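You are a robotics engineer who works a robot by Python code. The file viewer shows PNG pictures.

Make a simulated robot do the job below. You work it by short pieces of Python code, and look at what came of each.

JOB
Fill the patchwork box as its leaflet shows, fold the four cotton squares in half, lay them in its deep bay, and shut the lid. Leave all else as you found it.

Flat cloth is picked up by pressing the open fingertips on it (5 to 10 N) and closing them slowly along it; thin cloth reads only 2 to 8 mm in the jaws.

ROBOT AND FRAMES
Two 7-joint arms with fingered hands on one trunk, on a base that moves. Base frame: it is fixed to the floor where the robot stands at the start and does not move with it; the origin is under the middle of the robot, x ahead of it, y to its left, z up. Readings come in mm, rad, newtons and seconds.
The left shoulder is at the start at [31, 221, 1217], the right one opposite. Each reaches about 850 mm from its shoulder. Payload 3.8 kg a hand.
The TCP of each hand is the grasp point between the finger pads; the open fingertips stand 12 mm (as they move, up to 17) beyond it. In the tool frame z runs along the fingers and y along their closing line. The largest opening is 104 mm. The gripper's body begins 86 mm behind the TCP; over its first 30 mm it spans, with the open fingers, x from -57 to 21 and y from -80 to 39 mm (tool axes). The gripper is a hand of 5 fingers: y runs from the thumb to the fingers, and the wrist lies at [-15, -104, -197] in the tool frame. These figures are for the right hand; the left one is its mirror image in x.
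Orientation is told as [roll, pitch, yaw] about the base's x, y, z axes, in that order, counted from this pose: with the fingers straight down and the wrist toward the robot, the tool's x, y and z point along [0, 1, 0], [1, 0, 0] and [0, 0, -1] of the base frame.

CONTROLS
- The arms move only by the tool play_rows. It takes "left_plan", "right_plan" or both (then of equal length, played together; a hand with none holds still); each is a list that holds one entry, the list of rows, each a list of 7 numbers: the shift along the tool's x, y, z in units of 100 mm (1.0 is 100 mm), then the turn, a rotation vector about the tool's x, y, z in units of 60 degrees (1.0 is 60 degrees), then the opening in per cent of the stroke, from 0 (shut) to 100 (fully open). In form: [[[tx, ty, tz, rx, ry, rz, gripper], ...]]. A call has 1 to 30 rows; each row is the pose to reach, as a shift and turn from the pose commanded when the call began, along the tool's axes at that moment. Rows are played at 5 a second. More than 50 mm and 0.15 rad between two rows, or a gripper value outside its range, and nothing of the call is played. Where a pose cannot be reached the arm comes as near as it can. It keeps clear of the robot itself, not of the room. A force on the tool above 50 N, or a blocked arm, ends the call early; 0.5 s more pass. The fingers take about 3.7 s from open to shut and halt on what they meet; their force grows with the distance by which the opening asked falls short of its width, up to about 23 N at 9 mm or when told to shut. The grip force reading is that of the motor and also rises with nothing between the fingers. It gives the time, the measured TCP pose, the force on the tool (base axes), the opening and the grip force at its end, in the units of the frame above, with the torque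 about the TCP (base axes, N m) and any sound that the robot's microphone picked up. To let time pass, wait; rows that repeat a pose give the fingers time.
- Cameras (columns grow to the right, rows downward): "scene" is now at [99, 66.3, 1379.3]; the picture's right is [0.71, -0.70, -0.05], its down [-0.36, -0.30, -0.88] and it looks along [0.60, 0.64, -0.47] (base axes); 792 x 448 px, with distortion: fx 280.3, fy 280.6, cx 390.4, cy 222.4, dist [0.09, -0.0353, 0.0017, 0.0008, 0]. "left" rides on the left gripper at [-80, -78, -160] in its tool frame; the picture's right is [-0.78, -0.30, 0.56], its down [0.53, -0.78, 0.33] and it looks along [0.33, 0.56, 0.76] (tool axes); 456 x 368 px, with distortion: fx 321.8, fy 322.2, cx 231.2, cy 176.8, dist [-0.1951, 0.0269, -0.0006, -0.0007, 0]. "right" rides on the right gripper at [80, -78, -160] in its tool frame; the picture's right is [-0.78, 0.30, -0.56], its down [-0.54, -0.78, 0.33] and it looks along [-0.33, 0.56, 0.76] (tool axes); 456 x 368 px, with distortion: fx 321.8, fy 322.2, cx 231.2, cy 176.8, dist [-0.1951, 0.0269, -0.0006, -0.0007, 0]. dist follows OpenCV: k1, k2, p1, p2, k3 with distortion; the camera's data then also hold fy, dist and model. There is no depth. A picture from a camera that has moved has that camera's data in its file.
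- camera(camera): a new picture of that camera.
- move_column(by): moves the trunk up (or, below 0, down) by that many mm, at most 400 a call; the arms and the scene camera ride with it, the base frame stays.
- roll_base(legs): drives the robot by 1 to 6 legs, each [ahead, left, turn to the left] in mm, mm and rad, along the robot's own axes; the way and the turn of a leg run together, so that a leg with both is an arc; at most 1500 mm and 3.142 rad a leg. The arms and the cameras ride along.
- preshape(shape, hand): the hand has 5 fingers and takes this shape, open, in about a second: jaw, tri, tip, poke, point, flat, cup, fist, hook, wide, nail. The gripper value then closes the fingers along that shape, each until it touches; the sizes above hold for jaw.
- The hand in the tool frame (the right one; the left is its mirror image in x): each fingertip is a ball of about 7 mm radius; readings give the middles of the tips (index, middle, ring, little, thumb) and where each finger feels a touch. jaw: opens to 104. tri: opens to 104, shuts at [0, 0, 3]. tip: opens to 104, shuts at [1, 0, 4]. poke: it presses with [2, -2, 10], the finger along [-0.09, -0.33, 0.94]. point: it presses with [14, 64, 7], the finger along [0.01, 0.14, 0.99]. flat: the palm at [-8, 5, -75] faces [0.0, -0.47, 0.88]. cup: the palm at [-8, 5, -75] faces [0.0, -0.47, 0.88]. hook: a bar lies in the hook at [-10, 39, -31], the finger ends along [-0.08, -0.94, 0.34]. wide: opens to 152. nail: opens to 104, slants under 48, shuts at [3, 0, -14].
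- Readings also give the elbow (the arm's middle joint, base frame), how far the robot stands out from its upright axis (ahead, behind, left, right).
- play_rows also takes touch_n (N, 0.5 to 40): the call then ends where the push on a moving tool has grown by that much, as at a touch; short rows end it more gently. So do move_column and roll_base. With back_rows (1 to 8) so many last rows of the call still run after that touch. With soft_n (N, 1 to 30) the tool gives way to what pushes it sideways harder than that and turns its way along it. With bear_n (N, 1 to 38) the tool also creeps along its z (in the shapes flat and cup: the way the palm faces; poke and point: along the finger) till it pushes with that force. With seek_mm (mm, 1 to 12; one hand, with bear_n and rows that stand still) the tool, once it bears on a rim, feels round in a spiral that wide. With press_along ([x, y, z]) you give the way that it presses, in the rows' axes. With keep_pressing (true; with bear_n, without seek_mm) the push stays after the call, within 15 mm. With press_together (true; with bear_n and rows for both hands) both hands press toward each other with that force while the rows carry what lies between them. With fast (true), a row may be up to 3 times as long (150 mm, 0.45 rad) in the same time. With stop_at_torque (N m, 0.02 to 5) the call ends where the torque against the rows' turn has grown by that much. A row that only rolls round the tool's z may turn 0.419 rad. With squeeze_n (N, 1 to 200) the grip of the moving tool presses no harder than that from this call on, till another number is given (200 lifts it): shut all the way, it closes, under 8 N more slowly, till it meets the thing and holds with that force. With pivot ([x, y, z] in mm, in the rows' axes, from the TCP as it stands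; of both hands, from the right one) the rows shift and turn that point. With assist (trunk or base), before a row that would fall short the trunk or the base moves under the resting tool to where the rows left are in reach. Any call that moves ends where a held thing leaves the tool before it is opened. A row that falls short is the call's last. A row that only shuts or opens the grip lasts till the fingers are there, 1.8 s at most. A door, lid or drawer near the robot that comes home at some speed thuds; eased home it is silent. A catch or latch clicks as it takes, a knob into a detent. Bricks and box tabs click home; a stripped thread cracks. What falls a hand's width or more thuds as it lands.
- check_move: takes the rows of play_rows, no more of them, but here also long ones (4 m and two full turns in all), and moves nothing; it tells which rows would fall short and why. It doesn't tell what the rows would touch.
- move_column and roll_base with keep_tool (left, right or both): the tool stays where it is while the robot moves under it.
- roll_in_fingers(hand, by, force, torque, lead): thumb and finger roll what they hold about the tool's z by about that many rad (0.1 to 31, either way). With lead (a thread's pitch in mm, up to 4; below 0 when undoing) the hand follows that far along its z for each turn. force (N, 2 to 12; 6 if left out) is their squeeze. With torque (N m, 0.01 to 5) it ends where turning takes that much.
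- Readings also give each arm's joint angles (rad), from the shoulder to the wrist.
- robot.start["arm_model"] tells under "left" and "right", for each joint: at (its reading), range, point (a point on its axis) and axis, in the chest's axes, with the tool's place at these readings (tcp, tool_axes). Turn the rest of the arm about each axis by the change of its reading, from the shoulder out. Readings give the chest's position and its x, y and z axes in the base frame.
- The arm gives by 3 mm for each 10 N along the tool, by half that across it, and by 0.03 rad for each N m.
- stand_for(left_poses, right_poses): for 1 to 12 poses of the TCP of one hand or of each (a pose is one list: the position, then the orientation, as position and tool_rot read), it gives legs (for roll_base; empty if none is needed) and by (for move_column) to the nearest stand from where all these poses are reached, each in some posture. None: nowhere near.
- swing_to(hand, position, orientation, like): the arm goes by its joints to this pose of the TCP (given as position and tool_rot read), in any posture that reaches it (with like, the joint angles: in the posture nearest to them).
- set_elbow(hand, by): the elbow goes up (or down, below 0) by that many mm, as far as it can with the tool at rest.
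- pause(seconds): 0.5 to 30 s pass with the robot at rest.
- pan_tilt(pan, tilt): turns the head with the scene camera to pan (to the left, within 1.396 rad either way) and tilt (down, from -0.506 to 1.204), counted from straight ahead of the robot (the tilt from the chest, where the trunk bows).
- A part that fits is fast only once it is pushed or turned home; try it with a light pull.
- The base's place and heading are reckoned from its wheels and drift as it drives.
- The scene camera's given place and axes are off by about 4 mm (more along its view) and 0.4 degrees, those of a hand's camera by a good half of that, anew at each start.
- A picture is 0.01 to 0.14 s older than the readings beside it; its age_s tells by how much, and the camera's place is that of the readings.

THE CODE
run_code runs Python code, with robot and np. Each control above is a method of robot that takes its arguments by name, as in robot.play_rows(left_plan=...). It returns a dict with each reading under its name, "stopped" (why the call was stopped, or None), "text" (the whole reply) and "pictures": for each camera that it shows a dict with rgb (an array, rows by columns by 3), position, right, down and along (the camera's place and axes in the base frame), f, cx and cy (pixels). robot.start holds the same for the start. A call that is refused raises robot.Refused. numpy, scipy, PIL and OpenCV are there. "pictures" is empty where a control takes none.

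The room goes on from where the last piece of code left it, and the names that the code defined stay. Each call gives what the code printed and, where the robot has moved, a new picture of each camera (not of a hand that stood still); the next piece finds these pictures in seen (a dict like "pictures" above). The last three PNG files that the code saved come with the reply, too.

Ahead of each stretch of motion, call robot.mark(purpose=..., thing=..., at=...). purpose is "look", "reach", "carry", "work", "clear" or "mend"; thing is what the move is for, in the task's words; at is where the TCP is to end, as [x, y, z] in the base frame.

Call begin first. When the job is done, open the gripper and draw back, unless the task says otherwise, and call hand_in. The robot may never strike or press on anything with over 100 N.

Request:
begin()

```text
The code runs in /workdir/runs/start0.
clock: 0.0
left_position: [388.6, 447.5, 1207.9]
left_tool_rot: [0.003, 0.003, -0.005]
left_wrist_force: [0.0, 0.0, 0.0]
left_wrist_torque: [0.0, 0.0, 0.0]
left_gripper_width: 103.6
left_finger_force: 0.0
left_shape: jaw
left_fingertips: [[-6.4, 58.2, 2.7], [10.7, 58.9, 4.1], [28.8, 60.2, 0.1], [43.2, 57.2, -18.5], [0.2, -58.7, 1.9]]
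left_joint angles: [0.257, 1.311, 0.606, 1.953, 1.401, -1.777, 0.225]
left_elbow: [66.1, 507.8, 1163.8]
right_position: [492.7, 34.9, 1235.0]
right_tool_rot: [0.0, 0.011, 0.0]
right_wrist_force: [0.0, 0.0, 0.0]
right_wrist_torque: [0.0, 0.0, 0.0]
right_gripper_width: 103.7
right_finger_force: 0.1
right_shape: jaw
right_fingertips: [[6.6, 57.7, 3.2], [-11.4, 59.3, 3.4], [-28.0, 59.0, 0.3], [-43.4, 56.9, -19.4], [-0.2, -59.2, 2.1]]
right_joint angles: [1.997, 0.29, -1.349, 1.557, -1.845, 1.702, -1.922]
right_elbow: [299.1, -277.1, 1323.1]
trunk travel left (down, up): [-291.0, 165.0]
robot x, y, heading: [1.8, -0.9, 0.003]
stands out: [570.0, 320.0, 570.0, 350.0]
chest position: [-8.6, 0.2, 1219.9]
chest axes: [[0.9973, 0.0, -0.0732], [0.0, 1.0, -0.0001], [0.0732, 0.0001, 0.9973]]
head pan, tilt: [0.789, 0.438]
at 0 s; pictures: scene, right, left
```

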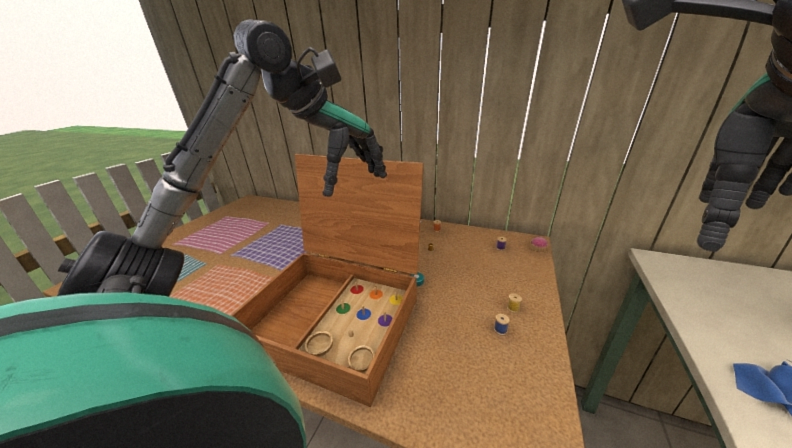

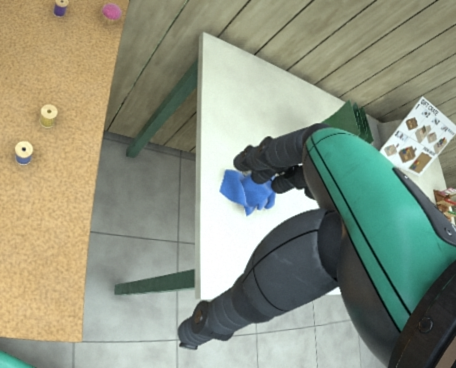

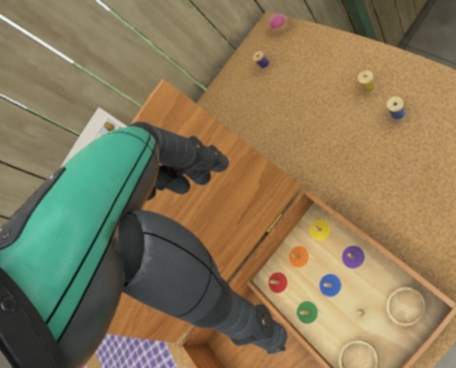

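```python
import cv2, json
from PIL import Image
S=robot.start
print(S.keys())
for k,p in S['pictures'].items():
    print(k,{a:(b if a!='rgb' else b.shape) for a,b in p.items()})
def save(img,name,sc=1,box=None):
    if box is not None:
        x0,y0,x1,y1=box; img=img[y0:y1,x0:x1]
    im=cv2.resize(np.ascontiguousarray(img),None,fx=sc,fy=sc,interpolation=cv2.INTER_CUBIC)
    Image.fromarray(im).save(name)
save(S['pictures']['scene']['rgb'],'a.png',4,(150,140,570,420))
save(S['pictures']['right']['rgb'],'b.png',3)
save(S['pictures']['left']['rgb'],'c.png',3)
print(S['arm_model'])
```

```text
dict_keys(['stopped', 'text', 'clock', 'left_position', 'left_tool_rot', 'left_wrist_force', 'left_wrist_torque', 'left_gripper_width', 'left_finger_force', 'left_shape', 'left_fingertips', 'left_joint angles', 'left_elbow', 'right_position', 'right_tool_rot', 'right_wrist_force', 'right_wrist_torque', 'right_gripper_width', 'right_finger_force', 'right_shape', 'right_fingertips', 'right_joint angles', 'right_elbow', 'trunk travel left (down, up)', 'robot x, y, heading', 'stands out', 'chest position', 'chest axes', 'head pan, tilt', 'pictures', 'arm_model'])
scene {'position': array([  99. ,   66.3, 1379.3]), 'right': array([ 0.7082, -0.7042, -0.0519]), 'down': array([-0.3645, -0.3017, -0.881 ]), 'along': array([ 0.6047,  0.6428, -0.4703]), 'f': 280.3, 'cx': 390.4, 'cy': 222.4, 'fy': 280.6, 'dist': array([ 0.09  , -0.0353,  0.0017,  0.0008,  0.    ]), 'model': 'radial', 'age_s': 0.107, 'rgb': (448, 792, 3)}
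right {'position': array([ 416.4,  115.9, 1396.4]), 'right': array([ 0.3035, -0.7752,  0.5541]), 'down': array([-0.779 , -0.5367, -0.3242]), 'along': array([ 0.5488, -0.3332, -0.7667]), 'f': 321.8, 'cx': 231.2, 'cy': 176.8, 'fy': 322.2, 'dist': array([-0.1951,  0.0269, -0.0006, -0.0007,  0.    ]), 'model': 'radial', 'age_s': 0.115, 'rgb': (368, 456, 3)}
left {'position': array([ 310.7,  367.2, 1367.3]), 'right': array([-0.3002, -0.7739, -0.5576]), 'down': array([-0.776 ,  0.5381, -0.3292]), 'along': array([ 0.5548,  0.3339, -0.7621]), 'f': 321.8, 'cx': 231.2, 'cy': 176.8, 'fy': 322.2, 'dist': array([-0.1951,  0.0269, -0.0006, -0.0007,  0.    ]), 'model': 'radial', 'age_s': 0.112, 'rgb': (368, 456, 3)}
{'left': {'at': [0.25604, 1.31109, 0.60563, 1.95215, 1.40115, -1.77692, 0.2255], 'range': [[-1.15192, 2.96706], [-0.40143, 2.56563], [-2.56563, 2.56563], [0.03491, 2.51327], [-2.86234, 2.86234], [-2.00713, 2.00713], [-3.00197, 3.00197]], 'point': [[39.8, 151.9, 0.3], [39.8, 220.9, 0.3], [45.5, 305.6, -21.5], [78.2, 507.5, -50.3], [148.5, 512.1, 32.8], [278.9, 462.1, 206.8], [315.0, 462.1, 165.3]], 'axis': [[0.0, -1.0, -0.0001], [0.9673, 0.0, 0.2535], [-0.0651, -0.9665, 0.2483], [0.7521, -0.2111, -0.6243], [-0.5845, 0.2241, -0.7798], [-0.1732, -0.9734, -0.1499], [-0.6563, 0.0006, 0.7545]], 'slides': [False, False, False, False, False, False, False], 'tcp': [396.8, 447.2, 17.3], 'tool_axes': [[0.0047, 1.0, 0.0033], [0.9975, -0.0049, 0.0701], [0.0701, 0.003, -0.9975]]}, 'right': {'at': [1.99753, 0.2892, -1.34862, 1.55701, -1.84464, 1.70152, -1.92231], 'range': [[-1.15192, 2.96706], [-0.40143, 2.56563], [-2.56563, 2.56563], [0.03491, 2.51327], [-2.86234, 2.86234], [-2.00713, 2.00713], [-3.00197, 3.00197]], 'point': [[39.8, -152.2, 0.2], [39.8, -221.3, 0.2], [116.2, -246.2, 35.0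], [299.3, -276.9, 125.4], [343.3, -188.0, 170.7], [382.1, 19.6, 242.4], [417.9, 19.7, 200.6]], 'axis': [[0.0, -1.0, -0.0001], [0.414, 0.0001, -0.9103], [0.8725, -0.2852, 0.3968], [-0.461, -0.2113, 0.8619], [0.1739, 0.9309, 0.3212], [-0.7131, 0.344, -0.6109], [0.6507, 0.0005, -0.7593]], 'slides': [False, False, False, False, False, False, False], 'tcp': [498.7, 34.7, 52.1], 'tool_axes': [[-0.0005, 1.0, 0.0002], [0.998, 0.0005, 0.0627], [0.0627, 0.0002, -0.998]]}}
at 0 s; pictures: a.png, b.png, c.png
```

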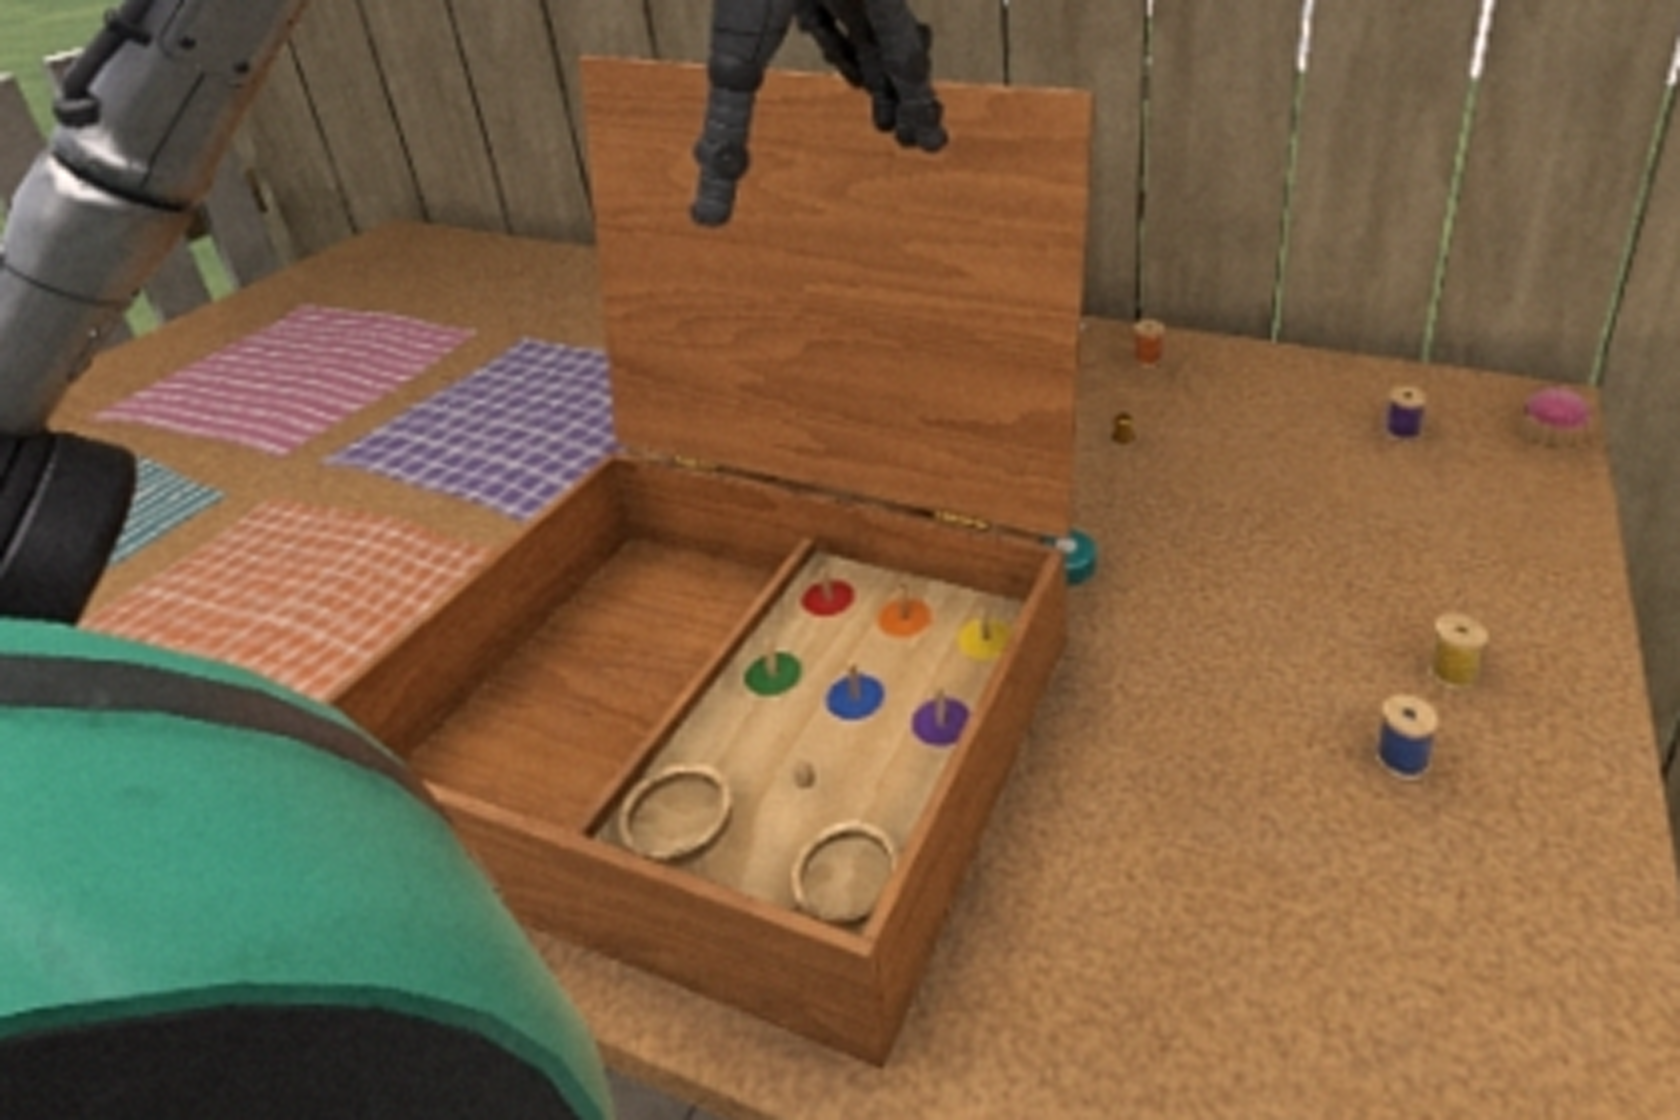

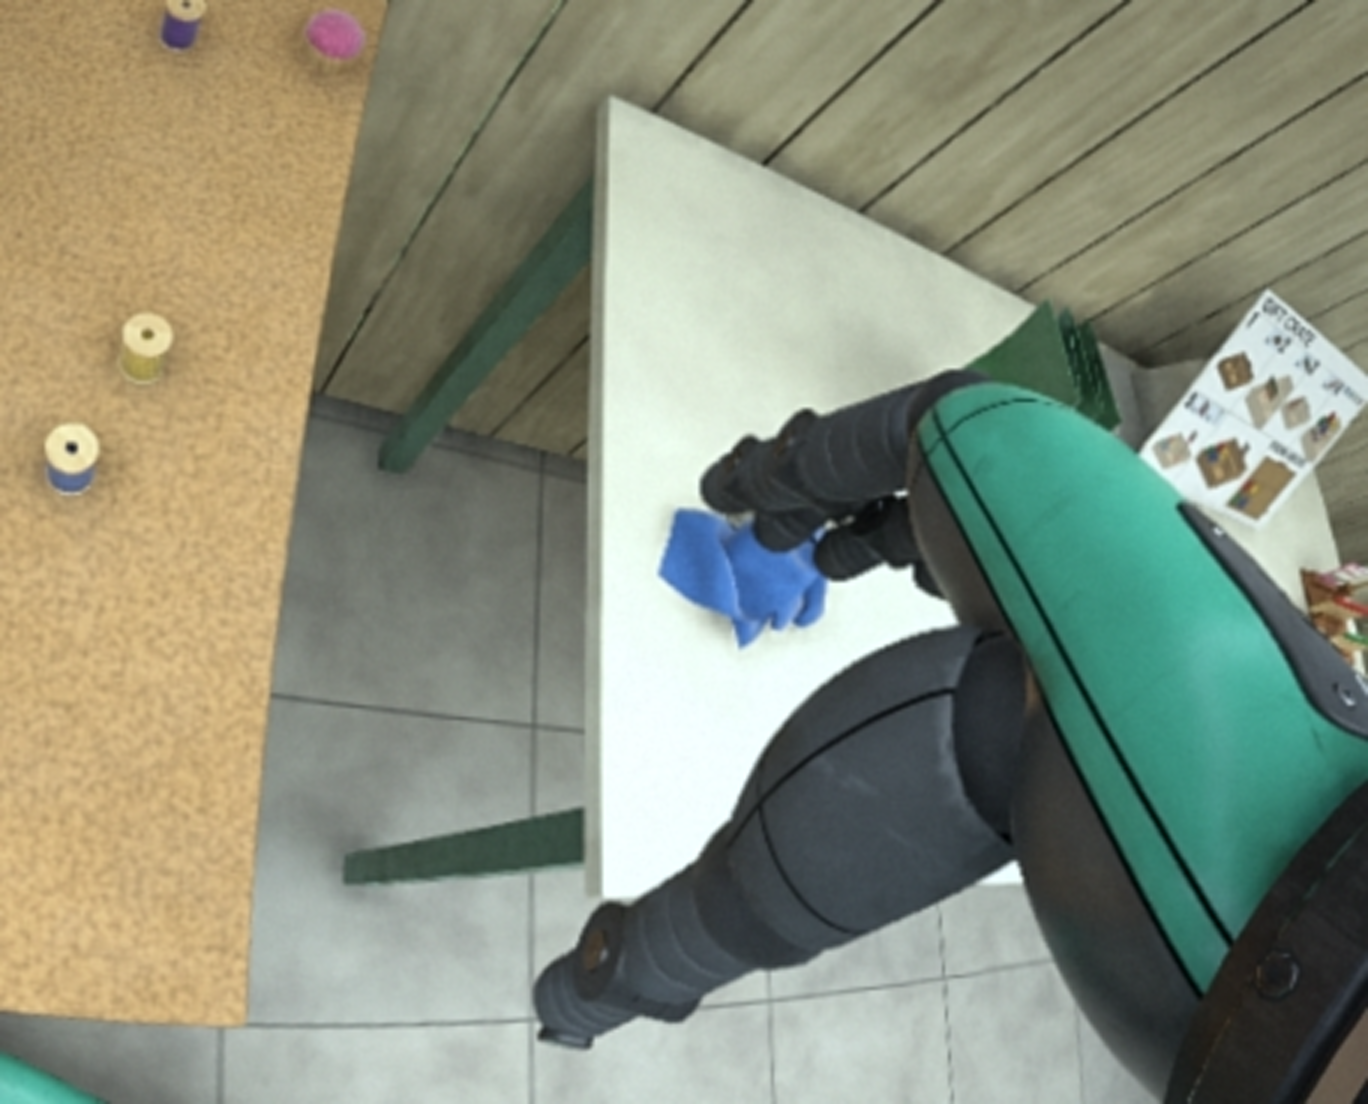

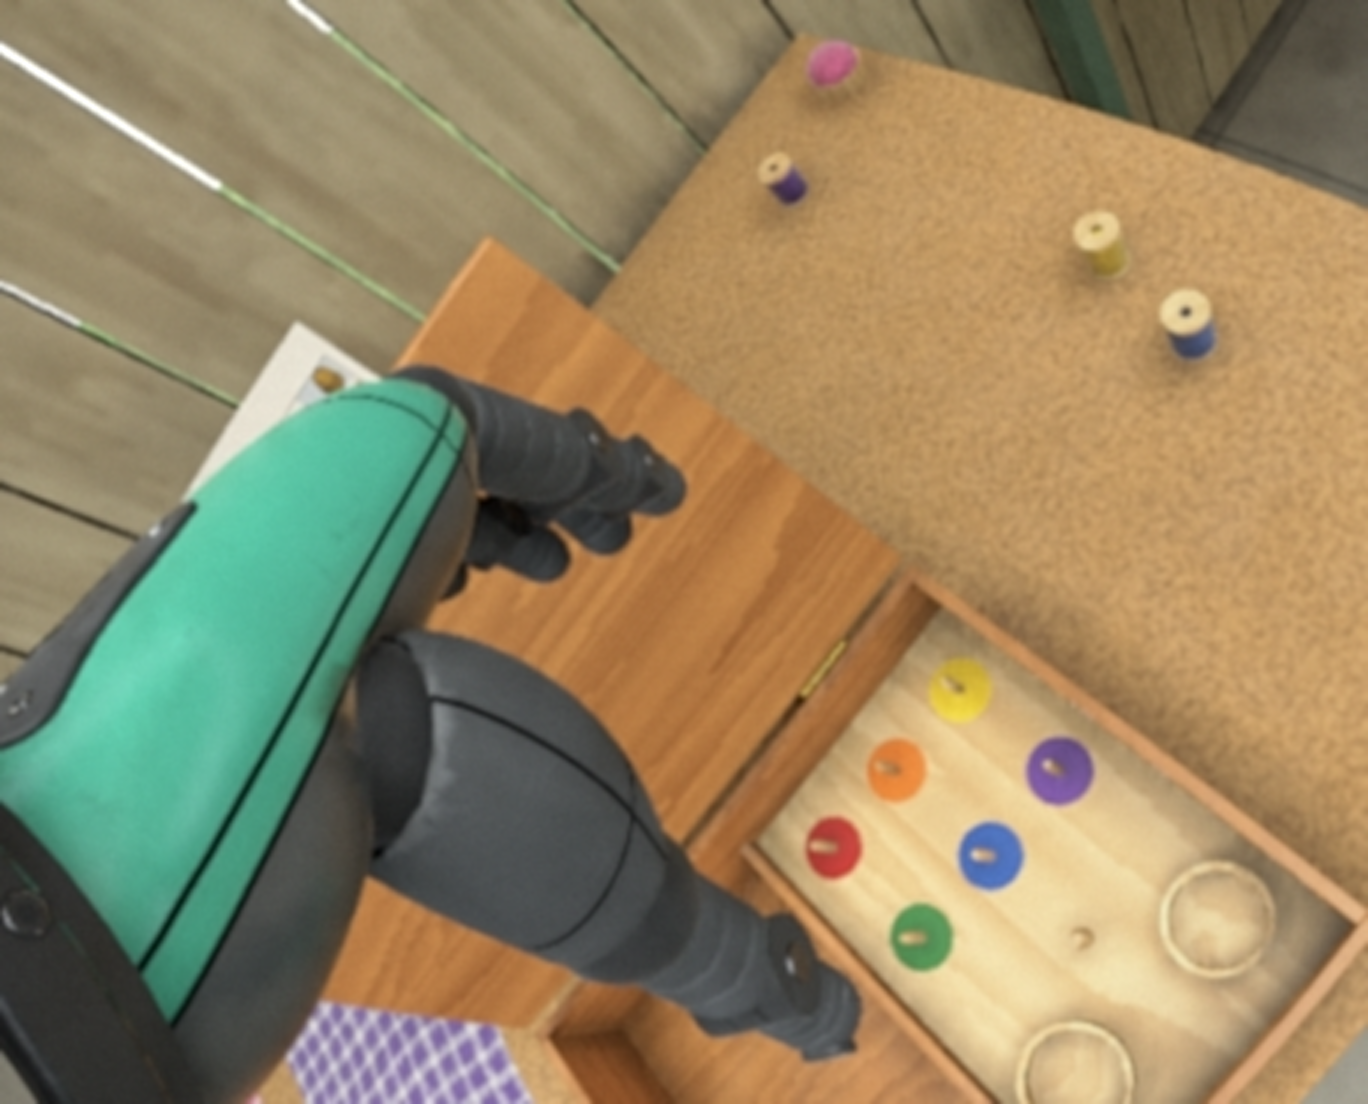

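```python
from scipy.spatial.transform import Rotation as Rot
np.set_printoptions(precision=1,suppress=True,linewidth=150)
def Kof(p): return np.array([[p['f'],0,p['cx']],[0,p.get('fy',p['f']),p['cy']],[0,0,1.]])
def Rc(p): 
    M=np.array([p['right'],p['down'],p['along']],float).T
    u,_,vt=np.linalg.svd(M); return u@vt
def ray(p,uv):
    n=cv2.undistortPointsIter(np.array([[uv]],float),Kof(p),np.array(p['dist'],float),None,None,(cv2.TERM_CRITERIA_COUNT|cv2.TERM_CRITERIA_EPS,100,1e-9))[0,0]
    d=Rc(p)@np.array([n[0],n[1],1.]); return np.array(p['position'],float),d/np.linalg.norm(d)
def onz(p,uv,z):
    o,d=ray(p,uv); return o+d*(z-o[2])/d[2]
def proj(p,X):
    X=np.atleast_2d(np.array(X,float)); c=(X-np.array(p['position']))@Rc(p)
    return cv2.projectPoints(c,np.zeros(3),np.zeros(3),Kof(p),np.array(p['dist'],float))[0][:,0,:]
def tri(obs):
    A=np.zeros((3,3));b=np.zeros(3);rs=[ray(p,uv) for p,uv in obs]
    for o,d in rs:
        M=np.eye(3)-np.outer(d,d);A+=M;b+=M@o
    X=np.linalg.solve(A,b)
    return X,[round(float(np.linalg.norm(np.cross(X-o,d))),1) for o,d in rs]
P0=S['pictures']
sc=lambda u,v:(150+(u+.5)/4-.5,140+(v+.5)/4-.5)
h3=lambda u,v:((u+.5)/3-.5,(v+.5)/3-.5)
pts={'blue top':[(P0['scene'],sc(1409,714)),(P0['right'],h3(72,448)),(P0['left'],h3(1186,312))],
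'yellow top':[(P0['scene'],sc(1461,630)),(P0['right'],h3(147,334)),(P0['left'],h3(1096,229))],
'purple top':[(P0['scene'],sc(1407,396)),(P0['right'],h3(186,5)),(P0['left'],h3(774,167))],
'pincush':[(P0['scene'],sc(1557,408)),(P0['right'],h3(334,35)),(P0['left'],h3(833,63))],
'red dot':[(P0['scene'],sc(828,597)),(P0['left'],h3(834,848))],
'orange dot':[(P0['scene'],sc(904,617)),(P0['left'],h3(896,770))],
'yellow dot':[(P0['scene'],sc(985,638)),(P0['left'],h3(960,690))],
'green dot':[(P0['scene'],sc(773,673)),(P0['left'],h3(921,937))],
'blue dot':[(P0['scene'],sc(855,696)),(P0['left'],h3(991,855))],
'purple dot':[(P0['scene'],sc(941,721)),(P0['left'],h3(1060,770))],
'ringR':[(P0['scene'],sc(847,871)),(P0['left'],h3(1217,917))],
'ringL':[(P0['scene'],sc(675,811)),(P0['left'],h3(1075,1078))],
'lidR':[(P0['scene'],sc(1091,92)),(P0['left'],h3(488,237))],
'box back R':[(P0['scene'],sc(1062,545)),(P0['left'],h3(912,568))],
'box back L':[(P0['scene'],sc(612,457)),(P0['left'],h3(540,1030))],
'box front R':[(P0['scene'],sc(875,955)),(P0['left'],h3(1385,915))],
'table corner':[(P0['scene'],sc(1597,388)),(P0['left'],h3(803,35))],
}
for k,o in pts.items(): print(k,*tri(o))
```

```text
blue top [618.  249.5 842.1] [1.0, 2.5, 1.6]
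yellow top [704.3 257.6 843.7] [0.7, 3.0, 2.3]
purple top [943.6 410.1 846. ] [2.5, 5.1, 2.8]
pincush [1021.   318.1  834.2] [3.4, 5.6, 3.3]
red dot [445.1 586.4 846.2] [1.7, 1.7]
orange dot [469.4 533.6 843.6] [1.8, 1.8]
yellow dot [492.9 479.3 842.6] [1.4, 1.4]
green dot [378.3 559.5 842.8] [2.2, 2.2]
blue dot [401.6 504.3 843. ] [2.1, 2.1]
purple dot [424.9 450.2 842.1] [2.0, 2.0]
ringR [320.7 413.3 843.6] [2.4, 2.4]
ringL [277.9 511.5 846.6] [3.2, 3.2]
lidR [ 600.3  479.2 1188.3] [0.8, 0.8]
box back R [549.2 460.5 896.1] [0.2, 0.2]
box back L [409.7 803.6 885.1] [3.9, 3.9]
box front R [284.6 343.2 887.6] [2.0, 2.0]
table corner [1132.9  321.3  803.2] [2.5, 2.5]
at 0 s; pictures: none, as the robot has not moved
```

```python
def ortho(p,z,x0,x1,y0,y1,res=1.0,grid=100):
    xs=np.arange(x1,x0,-res); ys=np.arange(y1,y0,-res)
    X,Y=np.meshgrid(xs,ys,indexing='ij')
    Pn=np.stack([X.ravel(),Y.ravel(),np.full(X.size,z)],1)
    c=(Pn-np.array(p['position']))@Rc(p)
    xn=c[:,0]/c[:,2];yn=c[:,1]/c[:,2];r2=xn*xn+yn*yn
    k1,k2,p1,p2,k3=p['dist'];f=1+k1*r2+k2*r2*r2
    xd=xn*f+2*p1*xn*yn+p2*(r2+2*xn*xn);yd=yn*f+p1*(r2+2*yn*yn)+2*p2*xn*yn
    u=xd*p['f']+p['cx'];v=yd*p['fy']+p['cy']
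    bad=(c[:,2]<=0)|(r2>3.2);u[bad]=-10
    im=cv2.remap(p['rgb'],u.reshape(X.shape).astype('f4'),v.reshape(X.shape).astype('f4'),cv2.INTER_CUBIC)
    im=np.ascontiguousarray(im)
    if grid:
      for x in np.arange(np.ceil(x0/grid)*grid,x1,grid):
        r=int(round((x1-x)/res));im[min(r,im.shape[0]-1),::3]=255;cv2.putText(im,str(int(x)),(2,r-2),0,.45,(255,255,0),1)
      for y in np.arange(np.ceil(y0/grid)*grid,y1,grid):
        c_=int(round((y1-y)/res));im[::3,min(c_,im.shape[1]-1)]=255;cv2.putText(im,str(int(y)),(c_+2,12),0,.45,(255,255,0),1)
    return im
save(ortho(P0['scene'],808,-300,1300,-400,1700,1.5),'a.png')
save(ortho(P0['right'],808,-100,1300,-900,700,1.5),'b.png')
```

```text
at 0 s; pictures: a.png, b.png
```

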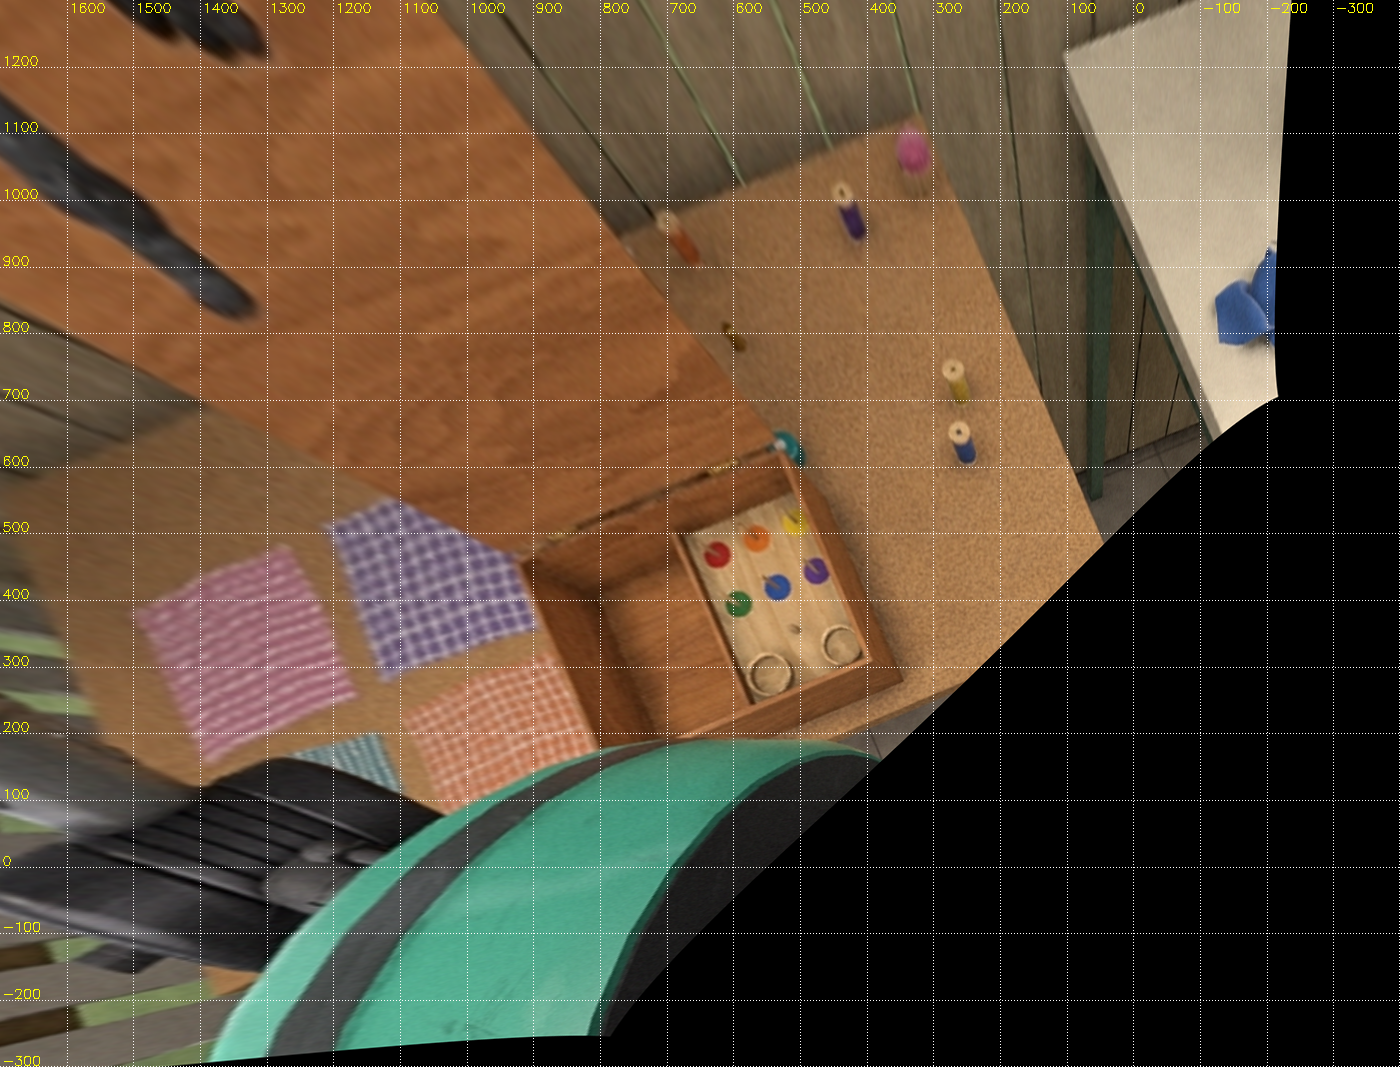

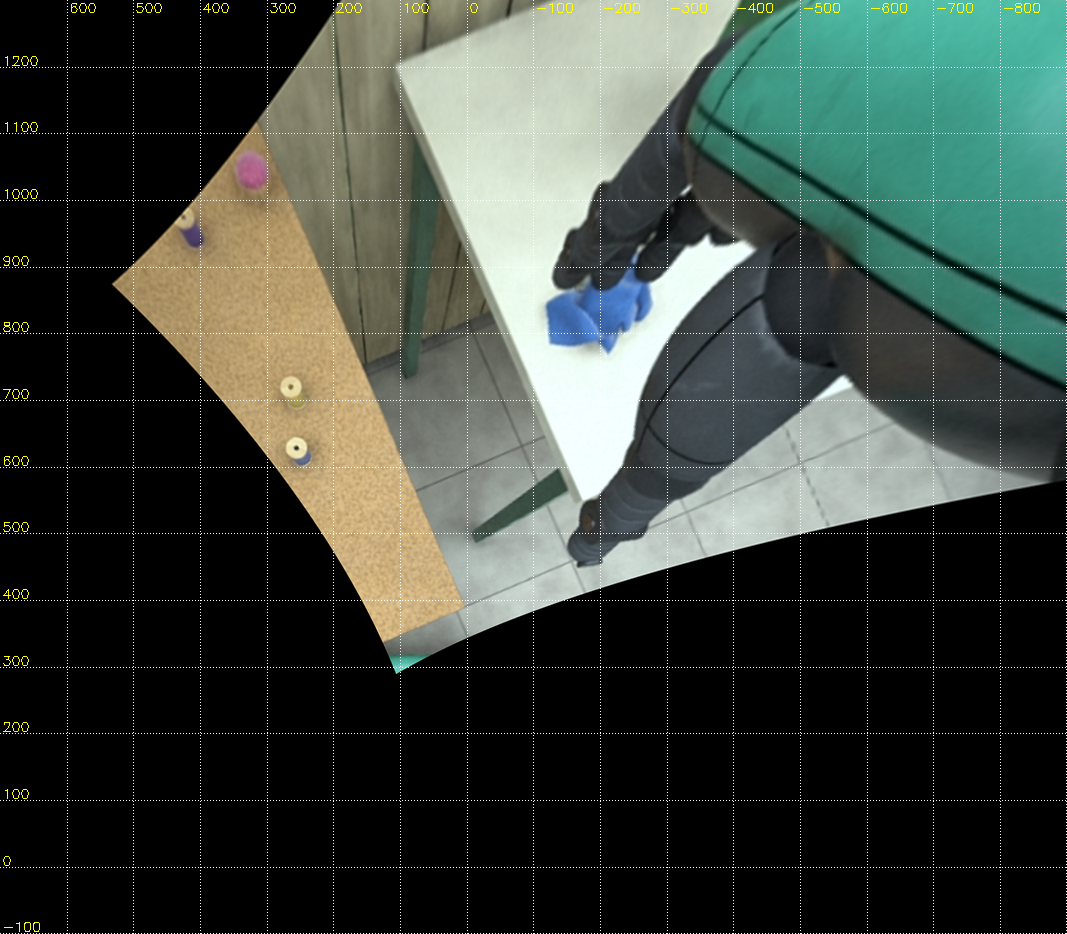

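```python
TH=np.radians(23.0); TO=np.array([390.,7,0])
RT=Rot.from_euler('z',TH).as_matrix()
def T2B(p): return RT@np.array(p,float)+TO
def B2T(p): return RT.T@(np.array(p,float)-TO)
for k,o in pts.items(): print(k,B2T(tri(o)[0]))
for k,uv,z in [('orange',sc(1148,357),808),('thimble',sc(1123,437),808),('tape',sc(1070,550),826),('table BL',sc(405,224),806)]:
    print(k,B2T(onz(P0['scene'],uv,z)))
o,d=ray(P0['left'],h3(297,322))
for t in (600,700,800,900): print(B2T(o+d*t))
print('robot',B2T([0,0,0]))
for nm,p in [('pin',[695,40,830]),('orange',[735,400,830]),('blue',[304,134,830])]:
    for rot in ([0,0,TH],[0,-0.5,TH],[0,0.5,TH]):
        try:
            r=robot.stand_for(right_poses=[list(T2B(p))+rot]); print(nm,rot,r['text'])
        except Exception as e: print(e)
```

```text
blue top [304.6 134.1 842.1]
yellow top [387.3 107.9 843.7]
purple top [667.  154.7 846. ]
pincush [702.4  39.8 834.2]
red dot [277.1 511.8 846.2]
orange dot [278.9 453.7 843.6]
yellow dot [279.2 394.6 842.6]
green dot [205.1 513.1 842.8]
blue dot [205.  453.2 843. ]
purple dot [205.3 394.3 842.1]
ringR [ 95.  401.  843.6]
ringL [ 93.9 508.2 846.6]
lidR [ 378.1  352.5 1188.3]
box back R [323.7 355.2 896.1]
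box back L [329.4 725.6 885.1]
box front R [ 34.3 350.7 887.6]
table corner [806.6  -0.9 803.2]
orange [739.  397.5 808. ]
thimble [589.8 383.6 808. ]
tape [402.3 375.1 826. ]
table BL [ 810.3 1466.8  806. ]
[ 609.7  452.1 1125.9]
[ 700.   467.  1085.6]
[ 790.3  482.  1045.4]
[ 880.6  496.9 1005.1]
robot [-361.7  145.9    0. ]
pin [0, 0, np.float64(0.4014257279586958)] legs: None
by: None
pin [0, -0.5, np.float64(0.4014257279586958)] legs: [[75.0, 150.0, 0.0], [0.0, 0.0, 1.047]]
by: -200.0
pin [0, 0.5, np.float64(0.4014257279586958)] legs: None
by: None
orange [0, 0, np.float64(0.4014257279586958)] legs: [[75.0, 300.0, 0.0], [0.0, 0.0, 1.571]]
by: -100.0
orange [0, -0.5, np.float64(0.4014257279586958)] legs: [[75.0, 225.0, 0.0], [0.0, 0.0, 1.571]]
by: -200.0
orange [0, 0.5, np.float64(0.4014257279586958)] legs: [[1200.0, 1200.0, 0.0]]
by: 0.0
blue [0, 0, np.float64(0.4014257279586958)] legs: [[75.0, 75.0, 0.0]]
by: -200.0
blue [0, -0.5, np.float64(0.4014257279586958)] legs: [[75.0, 75.0, 0.0]]
by: -100.0
blue [0, 0.5, np.float64(0.4014257279586958)] legs: [[75.0, 150.0, 0.0], [0.0, 0.0, 0.262]]
by: -200.0
at 0 s; pictures: scene
```

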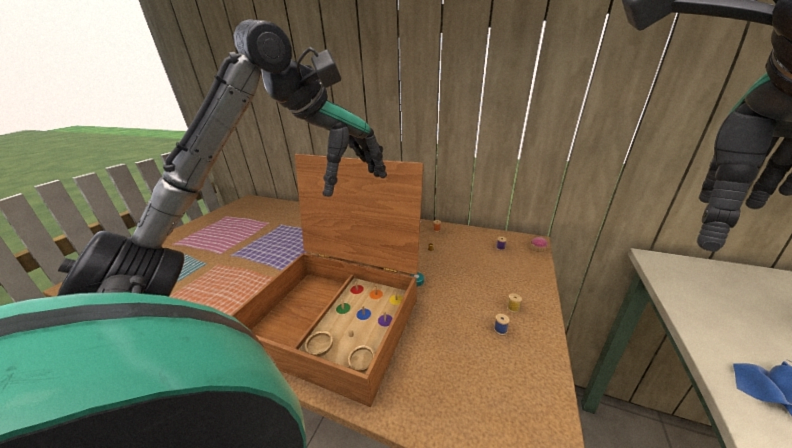

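```python
R0=np.array([[0,1,0],[1,0,0],[0,0,-1.]]).T
def rpy2R(r): return Rot.from_euler('xyz',r).as_matrix()@R0
def R2rpy(R): return Rot.from_matrix(R@R0.T).as_euler('xyz')
ST=dict(S)
def upd(r):
    for k,v in r.items():
        if k!='pictures': ST[k]=v
    return r
def pose(h): return np.array(ST[h+'_position'],float),rpy2R(ST[h+'_tool_rot'])
robot.mark(purpose='look',thing='floor and table leg',at=list(ST['right_position']))
r=upd(robot.pan_tilt(pan=0.1,tilt=1.15)); print(r['text'])
p=robot.camera(camera='scene')['pictures']['scene']; Pdown=p
save(p['rgb'],'a.png',2)
save(ortho(p,0,-500,1200,-900,1000,2),'b.png')
```

```text
clock: 1.5
left_position: [388.6, 447.5, 1207.9]
left_tool_rot: [0.003, 0.003, -0.005]
left_wrist_force: [-0.1, 0.0, 0.0]
left_wrist_torque: [-0.01, 0.0, 0.0]
left_gripper_width: 103.6
left_finger_force: 0.2
left_shape: jaw
left_fingertips: [[-6.4, 58.2, 2.7], [10.7, 58.9, 4.1], [28.8, 60.2, 0.1], [43.2, 57.2, -18.5], [0.2, -58.7, 1.9]]
left_joint angles: [0.257, 1.311, 0.606, 1.953, 1.401, -1.777, 0.225]
left_elbow: [66.1, 507.8, 1163.8]
right_position: [492.7, 35.0, 1235.0]
right_tool_rot: [0.0, 0.011, 0.0]
right_wrist_force: [0.0, -0.1, -0.1]
right_wrist_torque: [0.01, -0.01, 0.01]
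right_gripper_width: 103.7
right_finger_force: 0.0
right_shape: jaw
right_fingertips: [[6.6, 57.7, 3.2], [-11.4, 59.3, 3.4], [-28.0, 59.0, 0.3], [-43.4, 56.9, -19.4], [-0.2, -59.2, 2.1]]
right_joint angles: [1.997, 0.29, -1.349, 1.557, -1.845, 1.702, -1.922]
right_elbow: [299.1, -277.1, 1323.1]
trunk travel left (down, up): [-291.0, 165.0]
robot x, y, heading: [1.8, -0.9, 0.003]
stands out: [570.0, 320.0, 570.0, 350.0]
chest position: [-8.6, 0.2, 1219.9]
chest axes: [[0.9973, 0.0, -0.0732], [0.0, 1.0, -0.0002], [0.0732, 0.0002, 0.9973]]
head pan, tilt: [0.098, 1.15]
at 1 s; pictures: scene, a.png, b.png
```

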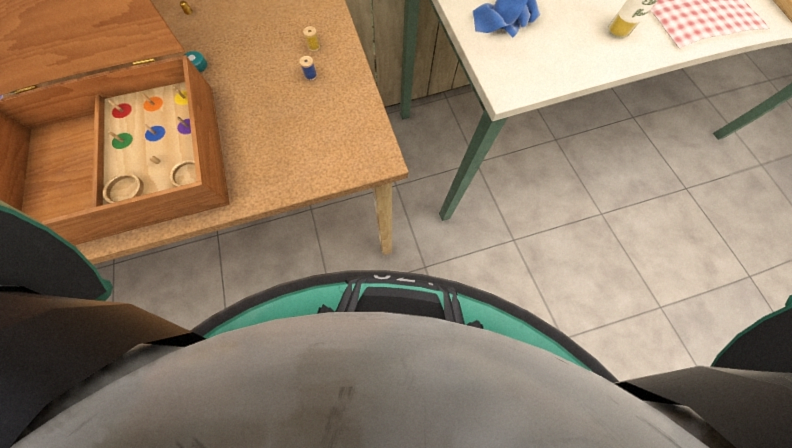

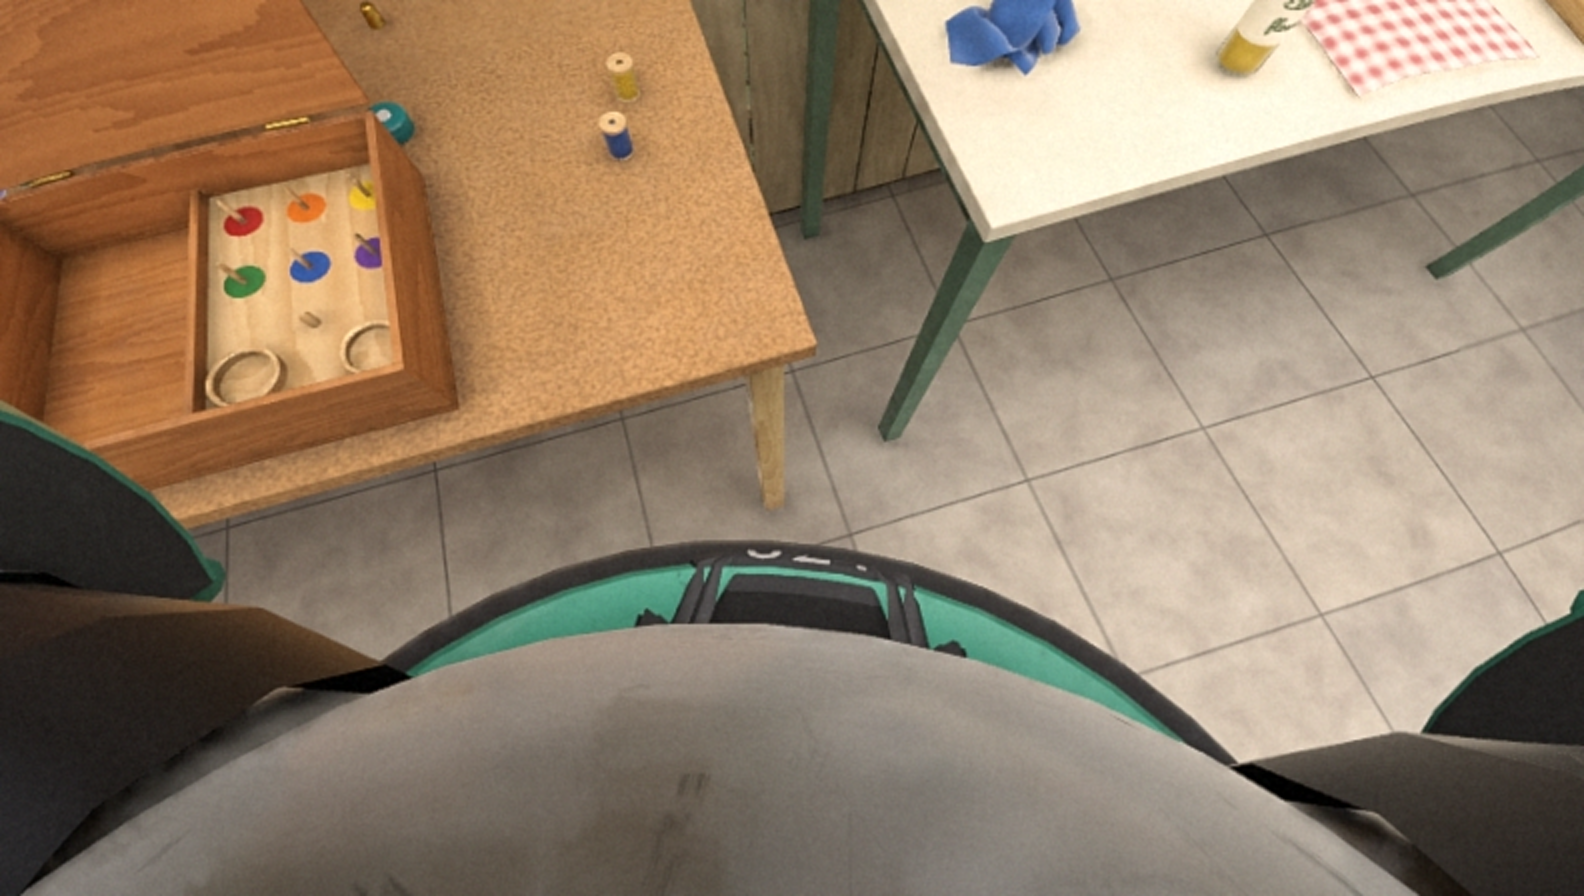

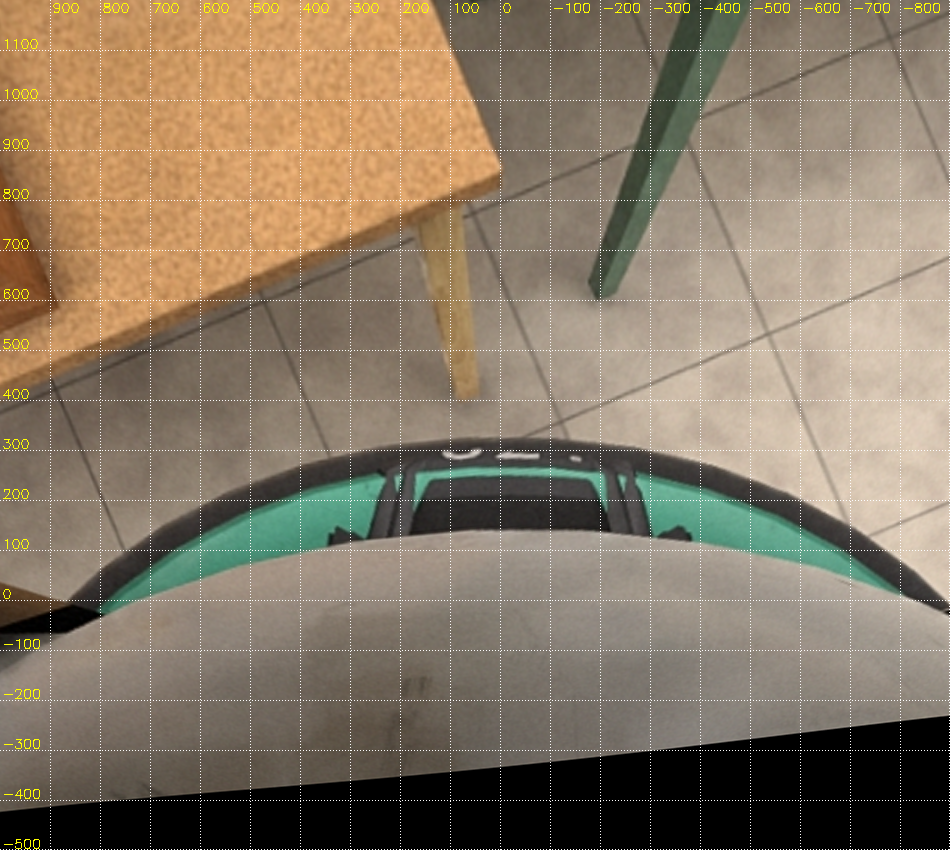

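```python
AM=S['arm_model']
def fk(h,q,full=False):
    m=AM[h]; R=np.eye(3); t=np.zeros(3); P=[];A=[]
    for i in range(7):
        p=np.array(m['point'][i]); a=np.array(m['axis'][i]); a=a/np.linalg.norm(a)
        P.append(R@p+t);A.append(R@a)
        Ri=Rot.from_rotvec(a*(q[i]-m['at'][i])).as_matrix()
        t=t+R@(p-Ri@p); R=R@Ri
    tcp=R@np.array(m['tcp'])+t; Rt=R@np.array(m['tool_axes']).T
    return (tcp,Rt,np.array(P),np.array(A)) if full else (tcp,Rt)
def chest(): return np.array(ST['chest position']),np.array(ST['chest axes']).T
c,Rch=chest()
for h in ('left','right'):
    t,R,P,A=fk(h,ST[h+'_joint angles'],True); print(h,Rch@t+c,ST[h+'_position'],R2rpy(Rch@R)*100); print((Rch@P.T).T+c)
def Rtab(yaw=0,pitch=0,roll=0):
    # degrees, table frame; pitch<0: fingers point ahead
    return Rot.from_euler('z',TH).as_matrix()@Rot.from_euler('xyz',np.radians([roll,pitch,yaw])).as_matrix()@R0
def PS(p,R): return [float(v) for v in T2B(p)]+[float(v) for v in R2rpy(R)]
def sf(h,ps):
    r=robot.stand_for(**{h+'_poses':ps})
    if r['legs'] is None: return None
    x,y,th=ST['robot x, y, heading']
    for l in r['legs']:
        x+=l[0]*np.cos(th)-l[1]*np.sin(th); y+=l[0]*np.sin(th)+l[1]*np.cos(th); th+=l[2]
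    return B2T([x,y,0])[:2],round(np.degrees(th-TH)),r['by']
for nm,p in [('pin',[700,40,825]),('purple',[667,155,835]),('orange',[739,398,835]),('thimble',[590,384,825])]:
    for o in [(0,0,0),(0,-15,0),(0,-30,0),(-20,0,0),(20,-15,0),(0,-45,0)]:
        print(nm,o,sf('right',[PS(p,Rtab(*o))]),sf('left',[PS(p,Rtab(*o))]))
```

```text
left [ 388.3  447.3 1208.5] [388.6, 447.5, 1207.9] [ 0.4  0.2 -0.6]
[[  31.1  152.1 1217.3]
 [  31.1  221.1 1217.2]
 [  35.2  305.8 1195.1]
 [  65.8  507.7 1163.9]
 [ 141.8  512.2 1241.8]
 [ 284.3  462.1 1406. ]
 [ 317.4  462.1 1362. ]]
right [ 492.8   34.4 1235.1] [492.7, 35.0, 1235.0] [-0.   1.1 -0.1]
[[  31.1 -152.  1217.2]
 [  31.1 -221.1 1217.2]
 [ 109.8 -246.1 1246.3]
 [ 299.1 -276.9 1322.9]
 [ 346.4 -188.  1364.8]
 [ 390.6   19.5 1433.4]
 [ 423.2   19.6 1389.1]]
pin (0, 0, 0) None None
pin (0, -15, 0) (array([-233.1,  253.6]), 37, -200.0) (array([-200.3, -248.5]), -38, -200.0)
pin (0, -30, 0) (array([-233.1,  253.6]), 37, -200.0) (array([-200.3, -248.5]), -38, -200.0)
pin (-20, 0, 0) None None
pin (20, -15, 0) (array([-240.3, -150.3]), 67, -200.0) (array([-200.3, -248.5]), -38, -200.0)
pin (0, -45, 0) (array([-233.1,  253.6]), 37, -200.0) (array([-240.3, -150.3]), -38, -200.0)
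purple (0, 0, 0) (array([-233.1,  253.6]), 37, -200.0) (array([-174.9,  391.8]), -83, -200.0)
purple (0, -15, 0) (array([-233.1,  253.6]), 37, -200.0) (array([-233.1,  253.6]), -53, -200.0)
purple (0, -30, 0) (array([-233.1,  253.6]), 37, -200.0) (array([-233.1,  253.6]), -53, -200.0)
purple (-20, 0, 0) (array([-174.9,  391.8]), 37, -100.0) (array([-174.9,  391.8]), -83, -200.0)
purple (20, -15, 0) (array([-233.1,  253.6]), 37, -200.0) (array([-204. ,  322.7]), -83, -200.0)
purple (0, -45, 0) (array([-233.1,  253.6]), 37, -200.0) (array([-262.2,  184.4]), -53, -200.0)
orange (0, 0, 0) (array([-174.9,  391.8]), 67, -100.0) (array([-174.9,  391.8]), -83, -100.0)
orange (0, -15, 0) (array([-174.9,  391.8]), 67, -100.0) (array([-174.9,  391.8]), -53, -100.0)
orange (0, -30, 0) (array([-204. ,  322.7]), 67, -200.0) (array([-174.9,  391.8]), -83, -200.0)
orange (-20, 0, 0) (array([-174.9,  391.8]), 67, -100.0) None
orange (20, -15, 0) (array([-204. ,  322.7]), 67, -200.0) (array([-174.9,  391.8]), -83, -200.0)
orange (0, -45, 0) (array([-204. ,  322.7]), 67, -200.0) (array([-174.9,  391.8]), -83, -200.0)
thimble (0, 0, 0) (array([-174.9,  391.8]), 37, -100.0) (array([-233.1,  253.6]), -38, -200.0)
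thimble (0, -15, 0) (array([-185.8,  559.2]), 7, -200.0) (array([-233.1,  253.6]), -23, -200.0)
thimble (0, -30, 0) (array([-174.9,  391.8]), 7, -200.0) (array([-262.2,  184.4]), -23, -200.0)
thimble (-20, 0, 0) (array([-214.9,  490. ]), 37, -200.0) (array([-204. ,  322.7]), -53, -100.0)
thimble (20, -15, 0) (array([-233.1,  253.6]), 37, -200.0) (array([-233.1,  253.6]), -23, -200.0)
thimble (0, -45, 0) (array([-174.9,  391.8]), 7, -200.0) (array([-262.2,  184.4]), -23, -200.0)
at 1 s; pictures: scene
```

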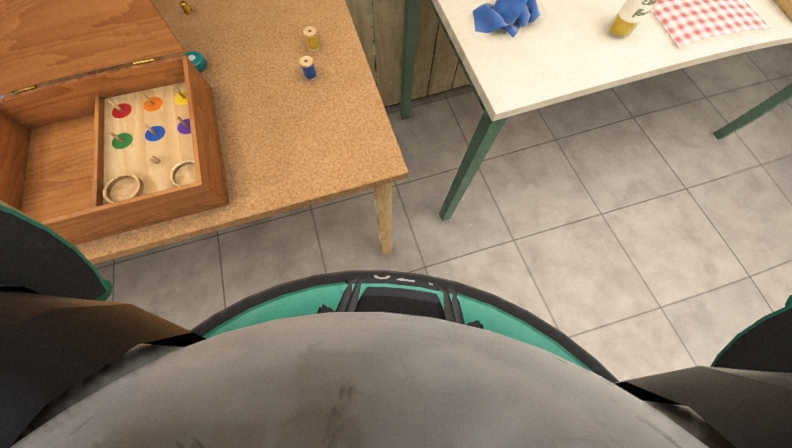

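```python
robot.mark(purpose='reach',thing='blue spool',at=[float(v) for v in T2B([305,134,835])])
r=upd(robot.preshape(shape='tri',hand='right')); print(r['right_fingertips'],r['right_gripper_width'])
r=upd(robot.pan_tilt(pan=0.35,tilt=0.45))
p=robot.camera(camera='scene')['pictures']['scene']; P1=p
save(p['rgb'],'a.png',2)
pr=robot.camera(camera='right')['pictures']['right']
save(pr['rgb'],'b.png',2)
```

```text
[[7.8, 58.4, 2.6], [-8.6, 59.1, 3.9], [-24.9, -6.1, -50.2], [-36.8, -8.6, -56.5], [-0.2, -59.2, 2.1]] 102.2
at 4 s; pictures: scene, a.png, b.png
```

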